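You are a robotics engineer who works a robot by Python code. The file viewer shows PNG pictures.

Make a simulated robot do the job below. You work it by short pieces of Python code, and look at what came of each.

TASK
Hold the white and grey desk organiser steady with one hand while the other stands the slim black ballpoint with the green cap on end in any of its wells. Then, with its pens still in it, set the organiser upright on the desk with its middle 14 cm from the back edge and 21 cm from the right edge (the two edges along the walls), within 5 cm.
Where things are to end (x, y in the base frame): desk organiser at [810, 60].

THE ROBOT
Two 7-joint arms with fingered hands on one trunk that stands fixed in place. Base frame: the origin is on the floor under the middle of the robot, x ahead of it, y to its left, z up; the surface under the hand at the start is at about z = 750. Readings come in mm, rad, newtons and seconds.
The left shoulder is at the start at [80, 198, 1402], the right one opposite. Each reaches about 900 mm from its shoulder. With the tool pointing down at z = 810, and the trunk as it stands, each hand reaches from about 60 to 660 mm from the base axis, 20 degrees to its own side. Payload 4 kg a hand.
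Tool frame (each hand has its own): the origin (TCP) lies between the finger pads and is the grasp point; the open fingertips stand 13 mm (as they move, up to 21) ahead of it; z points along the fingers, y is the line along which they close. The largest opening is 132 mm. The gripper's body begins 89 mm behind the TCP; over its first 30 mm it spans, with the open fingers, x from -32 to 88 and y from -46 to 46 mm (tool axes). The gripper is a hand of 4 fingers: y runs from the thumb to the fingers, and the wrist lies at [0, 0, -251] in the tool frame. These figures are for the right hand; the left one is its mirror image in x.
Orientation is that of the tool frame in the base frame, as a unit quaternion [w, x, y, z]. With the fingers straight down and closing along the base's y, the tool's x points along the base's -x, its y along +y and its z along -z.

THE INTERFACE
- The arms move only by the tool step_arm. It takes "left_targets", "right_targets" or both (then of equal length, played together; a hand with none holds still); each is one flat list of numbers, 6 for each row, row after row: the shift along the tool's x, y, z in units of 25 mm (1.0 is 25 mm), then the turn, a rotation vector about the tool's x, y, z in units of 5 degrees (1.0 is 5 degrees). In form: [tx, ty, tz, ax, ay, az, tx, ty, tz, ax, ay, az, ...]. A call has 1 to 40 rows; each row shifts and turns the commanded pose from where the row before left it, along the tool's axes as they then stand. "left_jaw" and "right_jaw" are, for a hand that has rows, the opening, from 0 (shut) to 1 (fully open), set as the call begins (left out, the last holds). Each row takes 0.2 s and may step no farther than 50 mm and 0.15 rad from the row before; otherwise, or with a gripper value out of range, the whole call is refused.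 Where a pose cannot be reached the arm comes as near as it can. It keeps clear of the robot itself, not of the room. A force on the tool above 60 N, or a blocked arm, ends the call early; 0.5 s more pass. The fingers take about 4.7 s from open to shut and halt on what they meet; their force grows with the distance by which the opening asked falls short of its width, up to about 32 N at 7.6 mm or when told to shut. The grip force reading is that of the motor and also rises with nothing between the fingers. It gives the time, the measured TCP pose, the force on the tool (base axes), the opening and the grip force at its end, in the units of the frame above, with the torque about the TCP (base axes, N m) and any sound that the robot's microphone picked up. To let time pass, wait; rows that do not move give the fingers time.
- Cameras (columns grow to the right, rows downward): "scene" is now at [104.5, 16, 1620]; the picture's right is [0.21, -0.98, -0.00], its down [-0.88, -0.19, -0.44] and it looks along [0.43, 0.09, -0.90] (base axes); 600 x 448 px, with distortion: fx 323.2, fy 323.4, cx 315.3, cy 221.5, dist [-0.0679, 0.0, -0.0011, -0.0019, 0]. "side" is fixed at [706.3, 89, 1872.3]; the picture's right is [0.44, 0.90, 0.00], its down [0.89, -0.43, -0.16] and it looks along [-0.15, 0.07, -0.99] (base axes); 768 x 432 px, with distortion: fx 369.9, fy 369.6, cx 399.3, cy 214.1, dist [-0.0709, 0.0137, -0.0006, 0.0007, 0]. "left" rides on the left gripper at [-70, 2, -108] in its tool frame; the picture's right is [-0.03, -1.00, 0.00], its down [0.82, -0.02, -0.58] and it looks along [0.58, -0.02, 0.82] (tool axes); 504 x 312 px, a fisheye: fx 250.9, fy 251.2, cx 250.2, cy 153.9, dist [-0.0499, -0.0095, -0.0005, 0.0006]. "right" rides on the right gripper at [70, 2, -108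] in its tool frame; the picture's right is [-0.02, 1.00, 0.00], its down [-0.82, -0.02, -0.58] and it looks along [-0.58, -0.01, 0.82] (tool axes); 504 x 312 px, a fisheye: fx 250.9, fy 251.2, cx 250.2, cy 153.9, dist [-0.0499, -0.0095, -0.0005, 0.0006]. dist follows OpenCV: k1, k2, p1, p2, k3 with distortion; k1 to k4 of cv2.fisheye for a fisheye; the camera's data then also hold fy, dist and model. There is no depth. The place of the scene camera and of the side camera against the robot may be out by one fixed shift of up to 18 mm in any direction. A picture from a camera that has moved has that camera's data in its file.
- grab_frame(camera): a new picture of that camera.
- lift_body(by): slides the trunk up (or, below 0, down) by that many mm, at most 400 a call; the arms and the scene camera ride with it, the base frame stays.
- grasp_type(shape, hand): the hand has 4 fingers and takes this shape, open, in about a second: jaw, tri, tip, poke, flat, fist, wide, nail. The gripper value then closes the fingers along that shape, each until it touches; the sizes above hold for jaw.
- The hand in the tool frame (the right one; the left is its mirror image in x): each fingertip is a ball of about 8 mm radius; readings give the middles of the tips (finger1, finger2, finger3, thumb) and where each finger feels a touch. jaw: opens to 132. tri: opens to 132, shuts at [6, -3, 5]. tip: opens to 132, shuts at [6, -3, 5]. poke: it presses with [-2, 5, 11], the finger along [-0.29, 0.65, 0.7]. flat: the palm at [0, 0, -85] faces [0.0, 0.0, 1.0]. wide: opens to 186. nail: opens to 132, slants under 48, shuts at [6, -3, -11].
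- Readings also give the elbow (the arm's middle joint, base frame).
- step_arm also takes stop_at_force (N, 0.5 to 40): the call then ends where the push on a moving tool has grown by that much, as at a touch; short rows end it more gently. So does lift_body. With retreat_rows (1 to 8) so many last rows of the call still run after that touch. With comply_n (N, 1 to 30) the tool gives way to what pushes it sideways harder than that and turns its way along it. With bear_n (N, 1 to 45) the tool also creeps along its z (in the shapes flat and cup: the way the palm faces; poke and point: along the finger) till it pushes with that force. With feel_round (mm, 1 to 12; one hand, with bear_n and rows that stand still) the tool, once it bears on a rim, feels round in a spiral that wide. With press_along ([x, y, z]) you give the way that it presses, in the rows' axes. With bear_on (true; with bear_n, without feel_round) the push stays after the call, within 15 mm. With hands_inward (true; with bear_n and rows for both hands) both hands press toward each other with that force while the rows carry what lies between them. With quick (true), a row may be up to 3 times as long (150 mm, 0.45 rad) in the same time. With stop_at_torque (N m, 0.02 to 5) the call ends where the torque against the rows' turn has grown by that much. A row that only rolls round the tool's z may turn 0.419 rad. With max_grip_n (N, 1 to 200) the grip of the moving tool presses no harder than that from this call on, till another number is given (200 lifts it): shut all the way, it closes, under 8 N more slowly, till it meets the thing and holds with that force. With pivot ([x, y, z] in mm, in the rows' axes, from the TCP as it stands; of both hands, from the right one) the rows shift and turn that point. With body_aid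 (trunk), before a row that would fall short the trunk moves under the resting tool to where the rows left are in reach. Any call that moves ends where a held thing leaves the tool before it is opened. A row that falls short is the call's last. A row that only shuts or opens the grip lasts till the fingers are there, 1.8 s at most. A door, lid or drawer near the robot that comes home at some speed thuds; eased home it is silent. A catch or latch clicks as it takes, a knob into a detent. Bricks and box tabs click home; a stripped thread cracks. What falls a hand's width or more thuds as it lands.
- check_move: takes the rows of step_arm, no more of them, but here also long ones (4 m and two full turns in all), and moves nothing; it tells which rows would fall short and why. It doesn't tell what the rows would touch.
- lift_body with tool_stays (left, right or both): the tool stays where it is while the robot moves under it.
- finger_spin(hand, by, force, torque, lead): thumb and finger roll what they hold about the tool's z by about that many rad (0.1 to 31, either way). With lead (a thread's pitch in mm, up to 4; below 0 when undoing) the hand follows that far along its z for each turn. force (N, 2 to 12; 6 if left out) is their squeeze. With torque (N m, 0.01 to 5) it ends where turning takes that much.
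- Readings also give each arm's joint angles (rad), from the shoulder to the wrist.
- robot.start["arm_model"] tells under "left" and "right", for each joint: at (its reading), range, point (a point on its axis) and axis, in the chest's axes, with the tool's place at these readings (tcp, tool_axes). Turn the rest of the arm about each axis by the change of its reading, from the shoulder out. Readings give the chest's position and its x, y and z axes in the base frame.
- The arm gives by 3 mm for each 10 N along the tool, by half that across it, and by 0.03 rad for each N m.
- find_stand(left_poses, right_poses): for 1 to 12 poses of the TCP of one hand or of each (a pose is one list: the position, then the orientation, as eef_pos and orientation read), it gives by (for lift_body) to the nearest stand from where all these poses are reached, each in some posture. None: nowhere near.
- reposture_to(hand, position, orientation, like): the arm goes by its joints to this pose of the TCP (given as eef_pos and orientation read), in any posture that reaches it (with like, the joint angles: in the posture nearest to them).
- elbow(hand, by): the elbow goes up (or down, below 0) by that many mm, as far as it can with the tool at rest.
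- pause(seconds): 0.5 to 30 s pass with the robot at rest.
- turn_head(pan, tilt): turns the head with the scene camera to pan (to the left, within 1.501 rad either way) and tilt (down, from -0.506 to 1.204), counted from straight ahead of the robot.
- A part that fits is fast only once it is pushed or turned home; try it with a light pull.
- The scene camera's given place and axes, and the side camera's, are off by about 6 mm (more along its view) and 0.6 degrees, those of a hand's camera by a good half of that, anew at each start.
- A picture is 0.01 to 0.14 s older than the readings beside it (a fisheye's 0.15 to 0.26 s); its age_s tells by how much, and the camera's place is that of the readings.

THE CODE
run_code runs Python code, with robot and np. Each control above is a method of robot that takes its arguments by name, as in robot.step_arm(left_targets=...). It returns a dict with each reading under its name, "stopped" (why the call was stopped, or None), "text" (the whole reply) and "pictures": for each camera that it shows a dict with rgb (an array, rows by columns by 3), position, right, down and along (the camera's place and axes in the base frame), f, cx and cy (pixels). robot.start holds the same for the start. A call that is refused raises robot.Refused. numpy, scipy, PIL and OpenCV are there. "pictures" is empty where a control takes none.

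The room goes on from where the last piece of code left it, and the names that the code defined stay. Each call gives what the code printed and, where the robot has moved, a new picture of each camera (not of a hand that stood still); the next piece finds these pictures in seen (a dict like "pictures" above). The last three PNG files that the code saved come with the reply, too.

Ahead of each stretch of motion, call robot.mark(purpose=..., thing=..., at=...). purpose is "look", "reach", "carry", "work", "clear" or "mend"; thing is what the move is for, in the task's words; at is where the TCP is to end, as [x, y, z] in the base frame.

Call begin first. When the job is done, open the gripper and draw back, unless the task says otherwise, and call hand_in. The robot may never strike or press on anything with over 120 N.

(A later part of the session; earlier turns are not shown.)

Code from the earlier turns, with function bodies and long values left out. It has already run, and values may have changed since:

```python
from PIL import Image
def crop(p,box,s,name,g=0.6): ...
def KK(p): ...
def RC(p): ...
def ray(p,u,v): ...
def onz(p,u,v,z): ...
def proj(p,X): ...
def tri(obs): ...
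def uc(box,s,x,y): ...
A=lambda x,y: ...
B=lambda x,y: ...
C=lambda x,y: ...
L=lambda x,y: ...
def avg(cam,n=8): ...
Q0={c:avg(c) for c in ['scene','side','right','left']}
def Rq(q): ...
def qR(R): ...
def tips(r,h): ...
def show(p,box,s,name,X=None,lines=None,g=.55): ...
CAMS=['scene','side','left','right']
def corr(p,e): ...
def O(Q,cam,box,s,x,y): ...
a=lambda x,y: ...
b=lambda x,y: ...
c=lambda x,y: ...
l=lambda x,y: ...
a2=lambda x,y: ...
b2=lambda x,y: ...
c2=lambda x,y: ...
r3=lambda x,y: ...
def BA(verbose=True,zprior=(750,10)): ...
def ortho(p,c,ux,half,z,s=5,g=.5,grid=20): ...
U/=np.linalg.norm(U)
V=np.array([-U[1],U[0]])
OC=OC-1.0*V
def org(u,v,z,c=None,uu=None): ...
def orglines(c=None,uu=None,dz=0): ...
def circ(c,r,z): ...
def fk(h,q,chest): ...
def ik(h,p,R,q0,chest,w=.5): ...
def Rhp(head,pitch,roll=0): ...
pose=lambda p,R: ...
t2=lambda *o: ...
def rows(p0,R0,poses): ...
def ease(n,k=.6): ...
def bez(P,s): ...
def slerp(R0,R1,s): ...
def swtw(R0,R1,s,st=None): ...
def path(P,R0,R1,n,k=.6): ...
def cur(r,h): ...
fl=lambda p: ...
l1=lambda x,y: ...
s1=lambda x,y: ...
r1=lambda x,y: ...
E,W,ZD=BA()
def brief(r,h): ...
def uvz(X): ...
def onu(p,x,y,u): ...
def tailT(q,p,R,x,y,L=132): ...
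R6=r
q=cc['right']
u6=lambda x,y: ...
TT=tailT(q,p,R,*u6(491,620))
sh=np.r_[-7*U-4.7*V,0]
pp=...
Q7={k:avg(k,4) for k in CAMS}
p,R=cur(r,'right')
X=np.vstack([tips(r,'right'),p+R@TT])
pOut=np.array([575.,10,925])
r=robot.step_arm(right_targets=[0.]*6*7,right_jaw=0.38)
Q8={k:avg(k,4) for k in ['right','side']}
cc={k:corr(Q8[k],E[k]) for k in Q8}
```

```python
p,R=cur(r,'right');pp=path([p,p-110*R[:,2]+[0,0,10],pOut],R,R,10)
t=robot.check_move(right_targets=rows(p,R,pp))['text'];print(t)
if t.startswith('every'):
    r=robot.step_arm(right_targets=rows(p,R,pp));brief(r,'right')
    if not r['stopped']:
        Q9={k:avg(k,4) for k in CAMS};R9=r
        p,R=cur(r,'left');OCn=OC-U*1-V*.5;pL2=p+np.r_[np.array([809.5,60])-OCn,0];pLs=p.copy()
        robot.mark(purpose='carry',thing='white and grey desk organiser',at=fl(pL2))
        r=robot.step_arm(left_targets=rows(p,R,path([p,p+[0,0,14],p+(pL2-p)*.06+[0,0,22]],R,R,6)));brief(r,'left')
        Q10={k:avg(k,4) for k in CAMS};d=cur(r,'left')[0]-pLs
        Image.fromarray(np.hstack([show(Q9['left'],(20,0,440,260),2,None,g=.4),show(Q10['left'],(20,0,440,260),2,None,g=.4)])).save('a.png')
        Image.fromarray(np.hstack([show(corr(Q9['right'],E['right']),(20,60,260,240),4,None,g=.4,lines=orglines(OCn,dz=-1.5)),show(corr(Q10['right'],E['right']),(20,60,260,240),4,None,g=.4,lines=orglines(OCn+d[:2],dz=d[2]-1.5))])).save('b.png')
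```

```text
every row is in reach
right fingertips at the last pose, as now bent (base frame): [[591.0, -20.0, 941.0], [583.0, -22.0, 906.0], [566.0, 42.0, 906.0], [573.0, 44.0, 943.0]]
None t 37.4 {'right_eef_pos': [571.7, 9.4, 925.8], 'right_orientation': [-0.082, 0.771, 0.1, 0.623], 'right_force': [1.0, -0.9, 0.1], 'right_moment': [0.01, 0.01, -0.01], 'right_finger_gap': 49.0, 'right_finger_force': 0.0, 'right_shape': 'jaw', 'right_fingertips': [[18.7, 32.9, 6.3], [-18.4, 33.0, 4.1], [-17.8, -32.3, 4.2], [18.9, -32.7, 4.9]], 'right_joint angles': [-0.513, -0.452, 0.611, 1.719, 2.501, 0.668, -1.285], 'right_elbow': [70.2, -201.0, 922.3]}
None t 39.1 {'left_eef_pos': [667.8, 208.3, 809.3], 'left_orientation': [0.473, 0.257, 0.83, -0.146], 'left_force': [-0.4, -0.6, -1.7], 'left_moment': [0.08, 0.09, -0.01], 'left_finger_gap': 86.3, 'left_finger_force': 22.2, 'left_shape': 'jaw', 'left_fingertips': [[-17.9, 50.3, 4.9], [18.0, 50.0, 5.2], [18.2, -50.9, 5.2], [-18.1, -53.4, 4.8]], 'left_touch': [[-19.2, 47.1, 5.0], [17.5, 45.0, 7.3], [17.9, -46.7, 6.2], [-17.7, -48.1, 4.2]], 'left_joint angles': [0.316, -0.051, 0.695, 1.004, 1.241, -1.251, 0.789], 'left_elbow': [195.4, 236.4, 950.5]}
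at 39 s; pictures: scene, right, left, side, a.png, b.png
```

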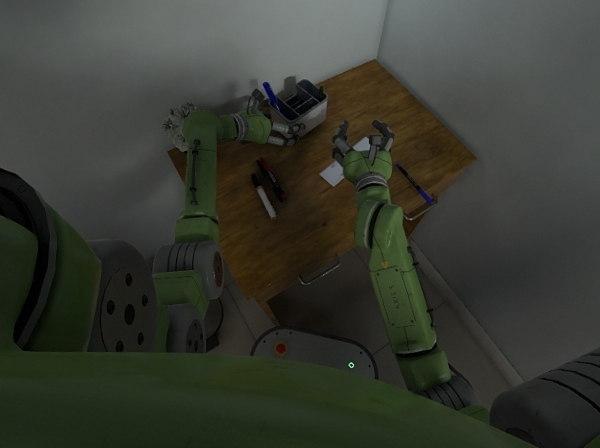

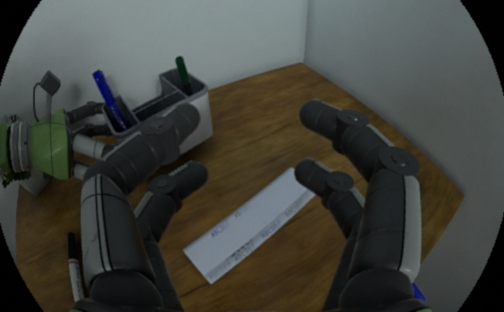

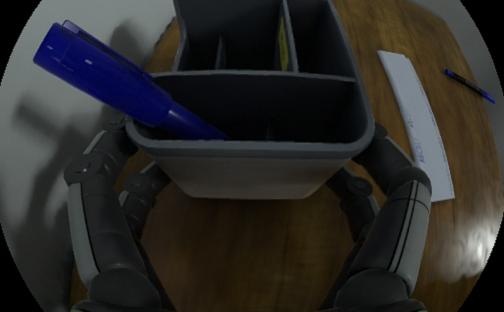

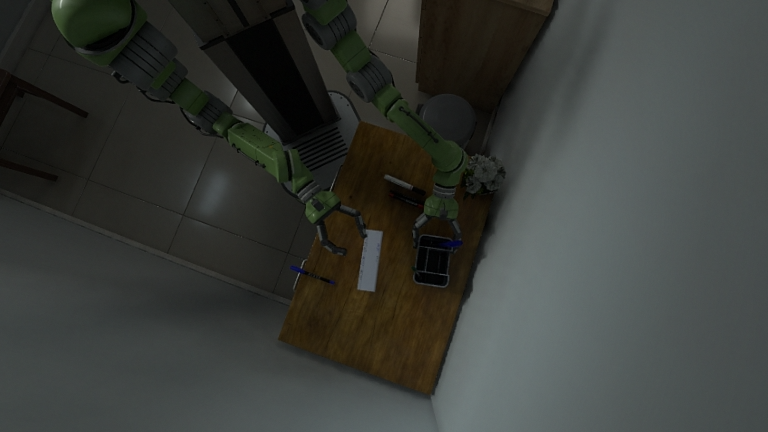

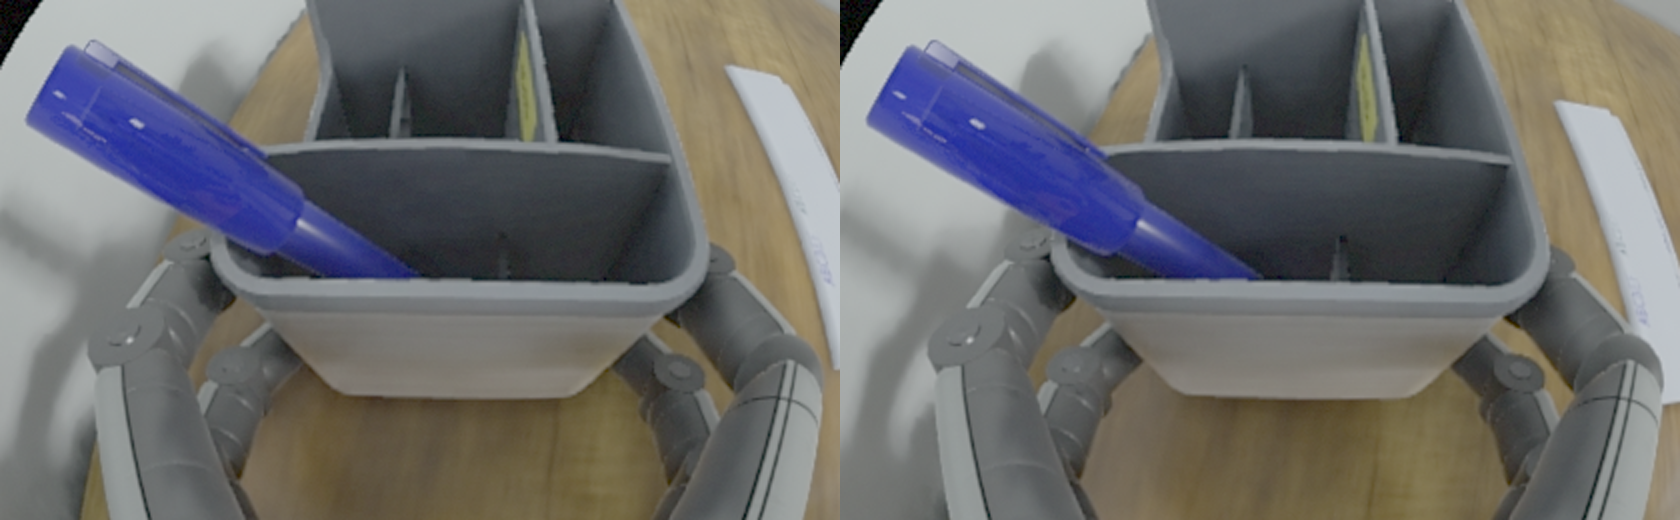

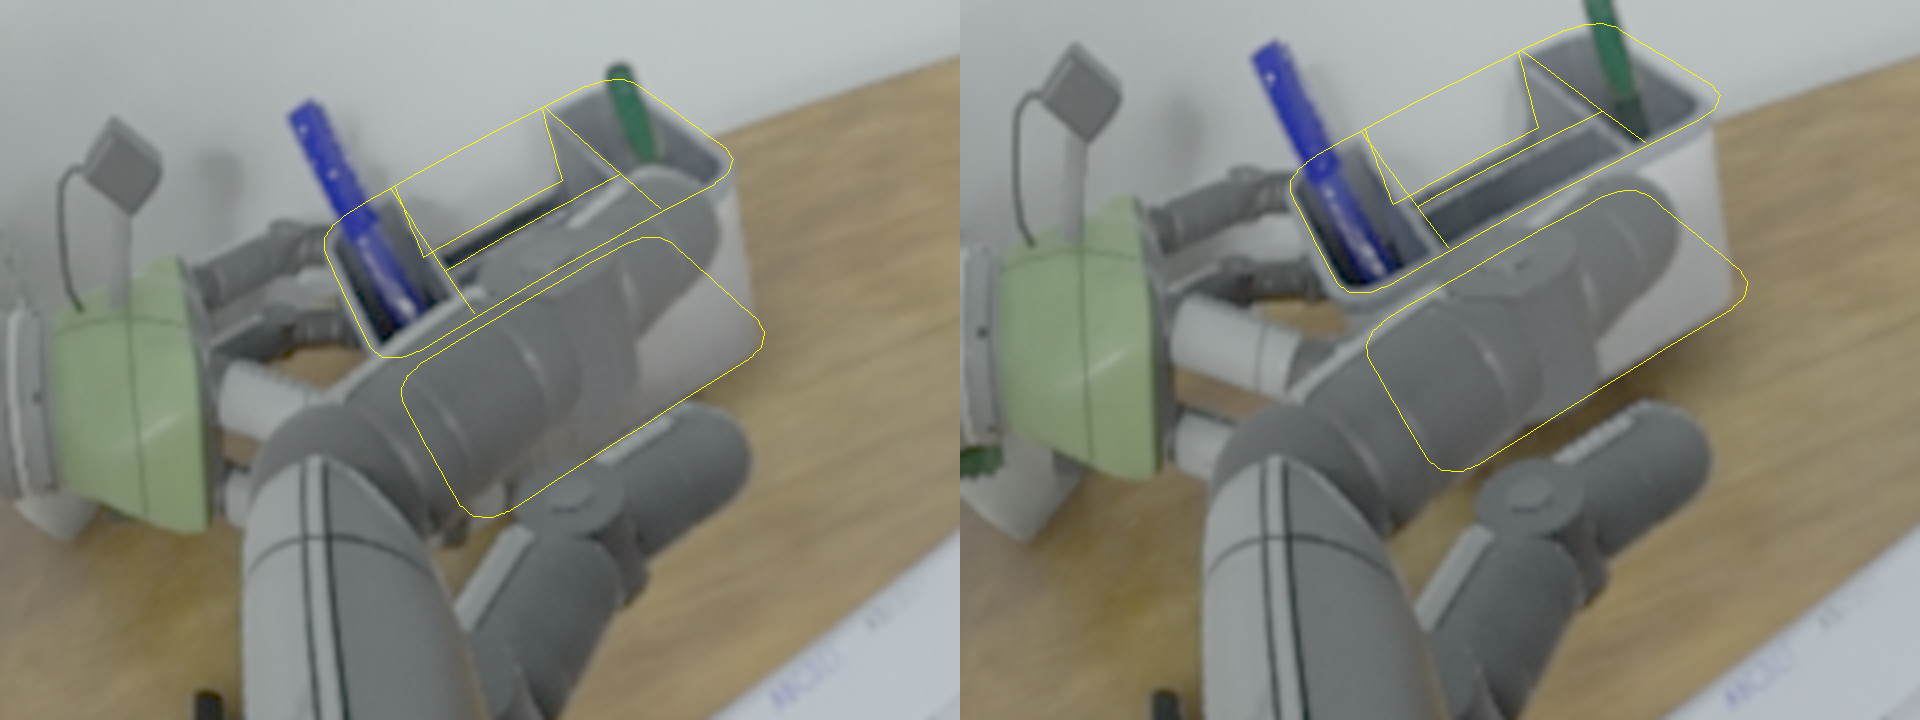

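```python
p,R=cur(r,'left');pe=pL2+[0,0,7]
pp=path([p,p+(pL2-p)*[.3,.3,0]+[0,0,10],pL2+(p-pL2)*[.04,.04,0]+[0,0,38],pe],R,R,15,.7)
t=robot.check_move(left_targets=rows(p,R,pp+[(pL2-[0,0,4],R)]))['text'];print(t)
if t.startswith('every'):
    r=robot.step_arm(left_targets=rows(p,R,pp));brief(r,'left')
    if not r['stopped']:
        p,R=cur(r,'left')
        r=robot.step_arm(left_targets=rows(p,R,[(p-[0,0,d],R) for d in [1.5,3,4.2,5.2,6.2,7.2,8.2,9.2,10.2,11.2,12.2]]),stop_at_force=2.2);brief(r,'left')
print(pL2)
```

```text
every row is in reach
left fingertips at the last pose, as now bent (base frame): [[808.0, 125.0, 797.0], [792.0, 135.0, 766.0], [735.0, 52.0, 766.0], [749.0, 40.0, 797.0]]
None t 43.0 {'left_eef_pos': [766.0, 90.7, 795.8], 'left_orientation': [0.473, 0.256, 0.83, -0.145], 'left_force': [-0.3, -0.5, -1.3], 'left_moment': [0.09, 0.07, 0.02], 'left_finger_gap': 86.2, 'left_finger_force': 21.5, 'left_shape': 'jaw', 'left_fingertips': [[-17.9, 50.3, 4.9], [18.0, 50.0, 5.2], [18.2, -50.9, 5.2], [-18.1, -53.4, 4.8]], 'left_touch': [[-19.0, 47.0, 5.2], [16.1, 44.1, 7.0], [18.3, -46.7, 5.4], [-18.2, -48.5, 3.9]], 'left_joint angles': [0.028, 0.358, 0.454, 0.681, 1.066, -0.864, 0.754], 'left_elbow': [283.5, 201.5, 985.5]}
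stopped in row 9 (left hand): the force on the tool changed by as much as was asked; the commanded pose now lies on the row's line, as far along as the tool got t 45.2 {'left_eef_pos': [767.7, 92.2, 788.0], 'left_orientation': [0.473, 0.256, 0.83, -0.145], 'left_force': [0.3, -1.2, -0.1], 'left_moment': [0.03, 0.09, 0.02], 'left_finger_gap': 86.2, 'left_finger_force': 22.1, 'left_shape': 'jaw', 'left_fingertips': [[-17.9, 50.3, 4.9], [18.0, 50.0, 5.2], [18.2, -50.9, 5.2], [-18.1, -53.4, 4.8]], 'left_touch': [[-18.9, 47.1, 5.3], [17.3, 45.3, 5.9], [18.3, -46.8, 5.8], [-17.1, -48.4, 3.6]], 'left_joint angles': [0.031, 0.375, 0.426, 0.665, 1.084, -0.848, 0.721], 'left_elbow': [287.1, 202.7, 984.4]}
["stopped in row 9 (left hand): the force on the tool changed by as much as was asked; the commanded pose now lies on the row's line, as far along as the tool got"]
[768.24  88.81 787.2 ]
at 45 s; pictures: scene, left, side
```

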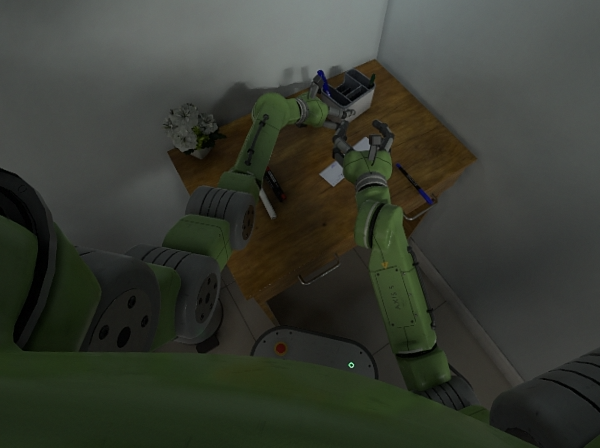

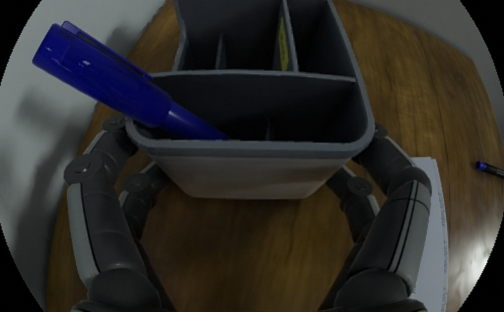

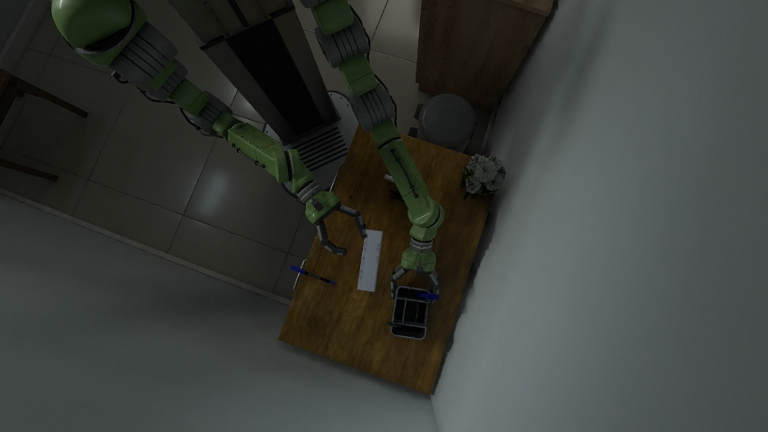

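```python
p,R=cur(r,'left');pE=p-125*R[:,2]+[0,0,10]
robot.mark(purpose='clear',thing='white and grey desk organiser',at=fl(pE))
pp=[(p,R)]*7+path([p,p-70*R[:,2],pE],R,R,9)
r=robot.step_arm(left_targets=rows(p,R,pp),left_jaw=1.0);brief(r,'left')
QF={k:avg(k,5) for k in CAMS};cc={k:corr(QF[k],E[k]) for k in CAMS}
Image.fromarray(np.hstack([ortho(cc[k],(810,60),U,100,830.5,3.5,g=.45) for k in['side','scene']])).save('a.png')
Image.fromarray(np.hstack([show(Q0['side'],(270,110,520,400),3,None),show(QF['side'],(270,110,520,400),3,None)])).save('b.png')
show(cc['right'],(150,20,400,220),4,'c.png',g=.45);
```

```text
None t 50.2 {'left_eef_pos': [678.7, 150.3, 861.7], 'left_orientation': [0.475, 0.256, 0.829, -0.145], 'left_force': [-0.4, 0.0, -0.4], 'left_moment': [0.0, -0.01, 0.01], 'left_finger_gap': 131.9, 'left_finger_force': 0.2, 'left_shape': 'jaw', 'left_fingertips': [[-17.1, 74.1, 4.3], [17.4, 74.3, 5.2], [18.2, -74.7, 5.1], [-18.4, -74.4, 5.5]], 'left_joint angles': [0.178, -0.113, 0.827, 1.066, 1.108, -1.234, 1.0], 'left_elbow': [197.3, 217.6, 962.6]}
at 50 s; pictures: scene, left, side, a.png, b.png, c.png
```

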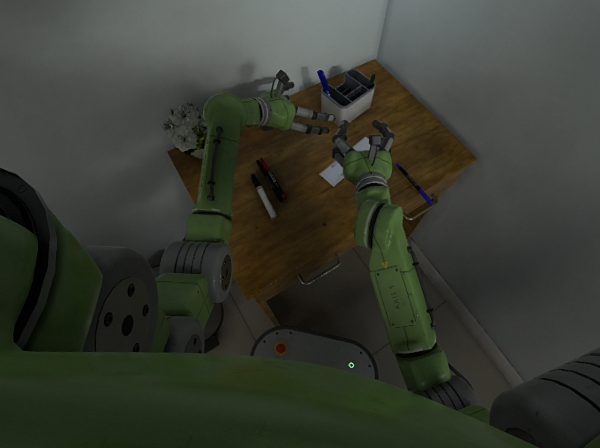

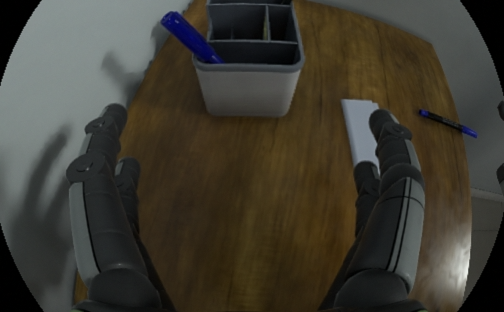

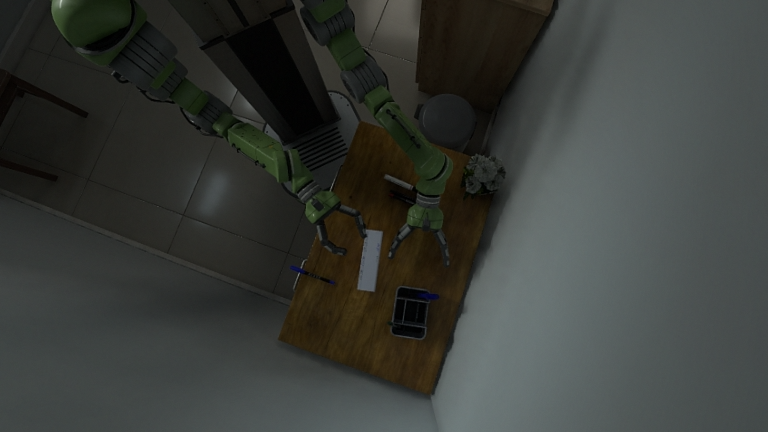

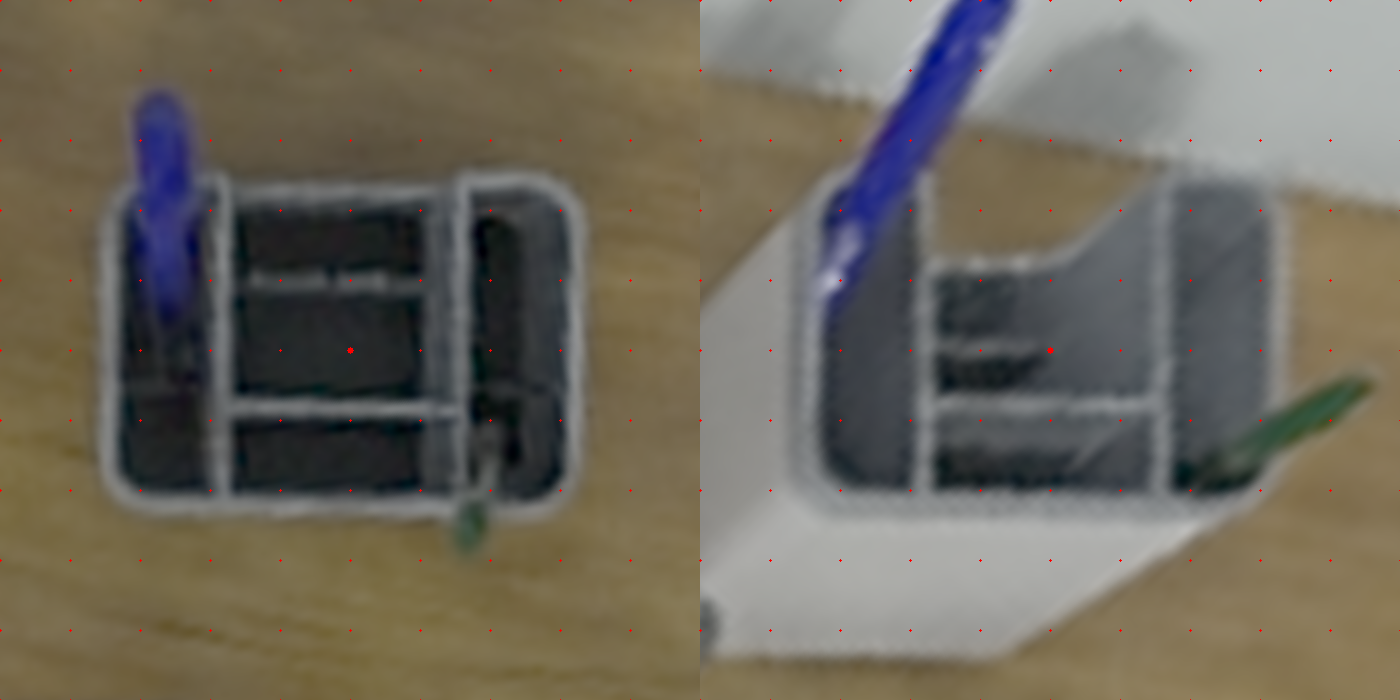

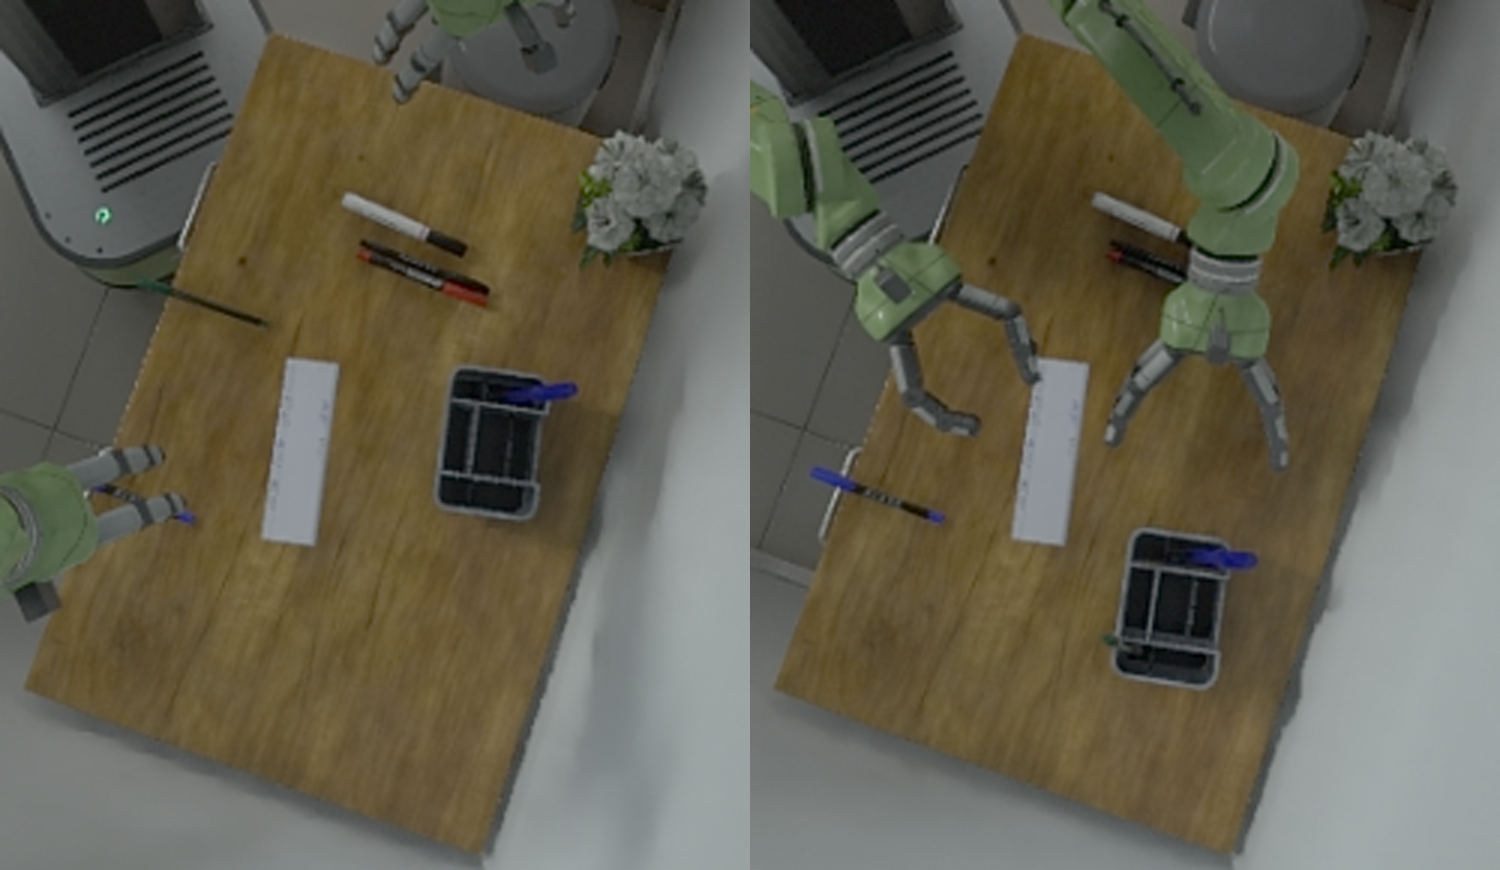

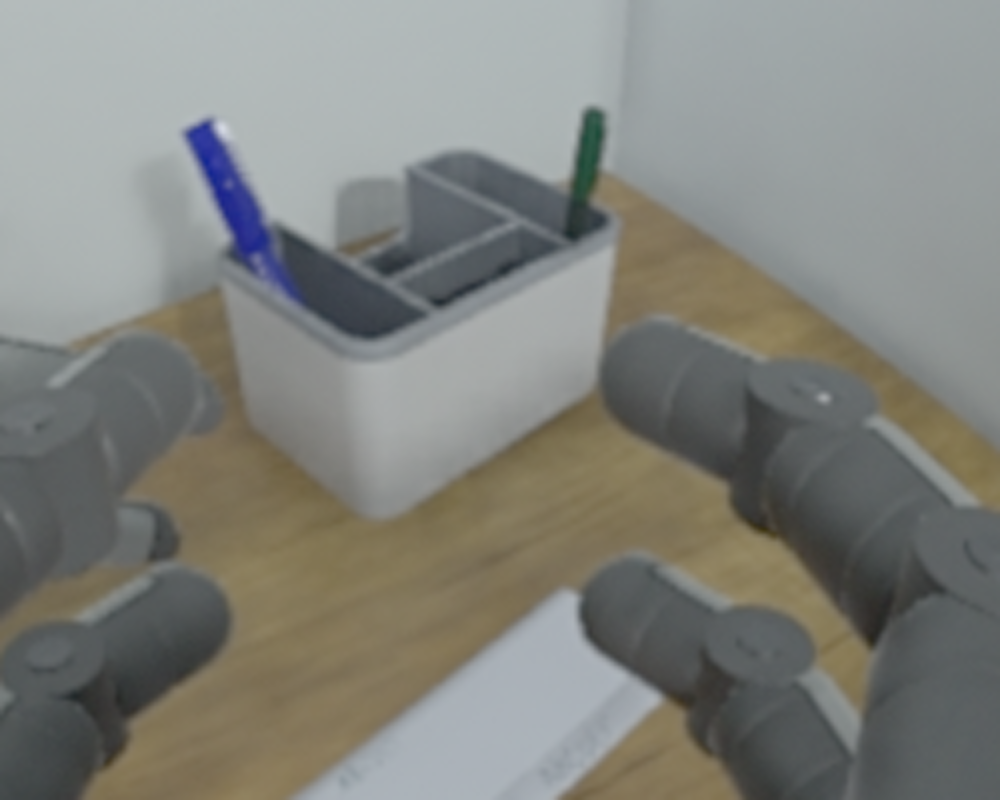

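Request:
hand_in()

```text
Handed in.
```

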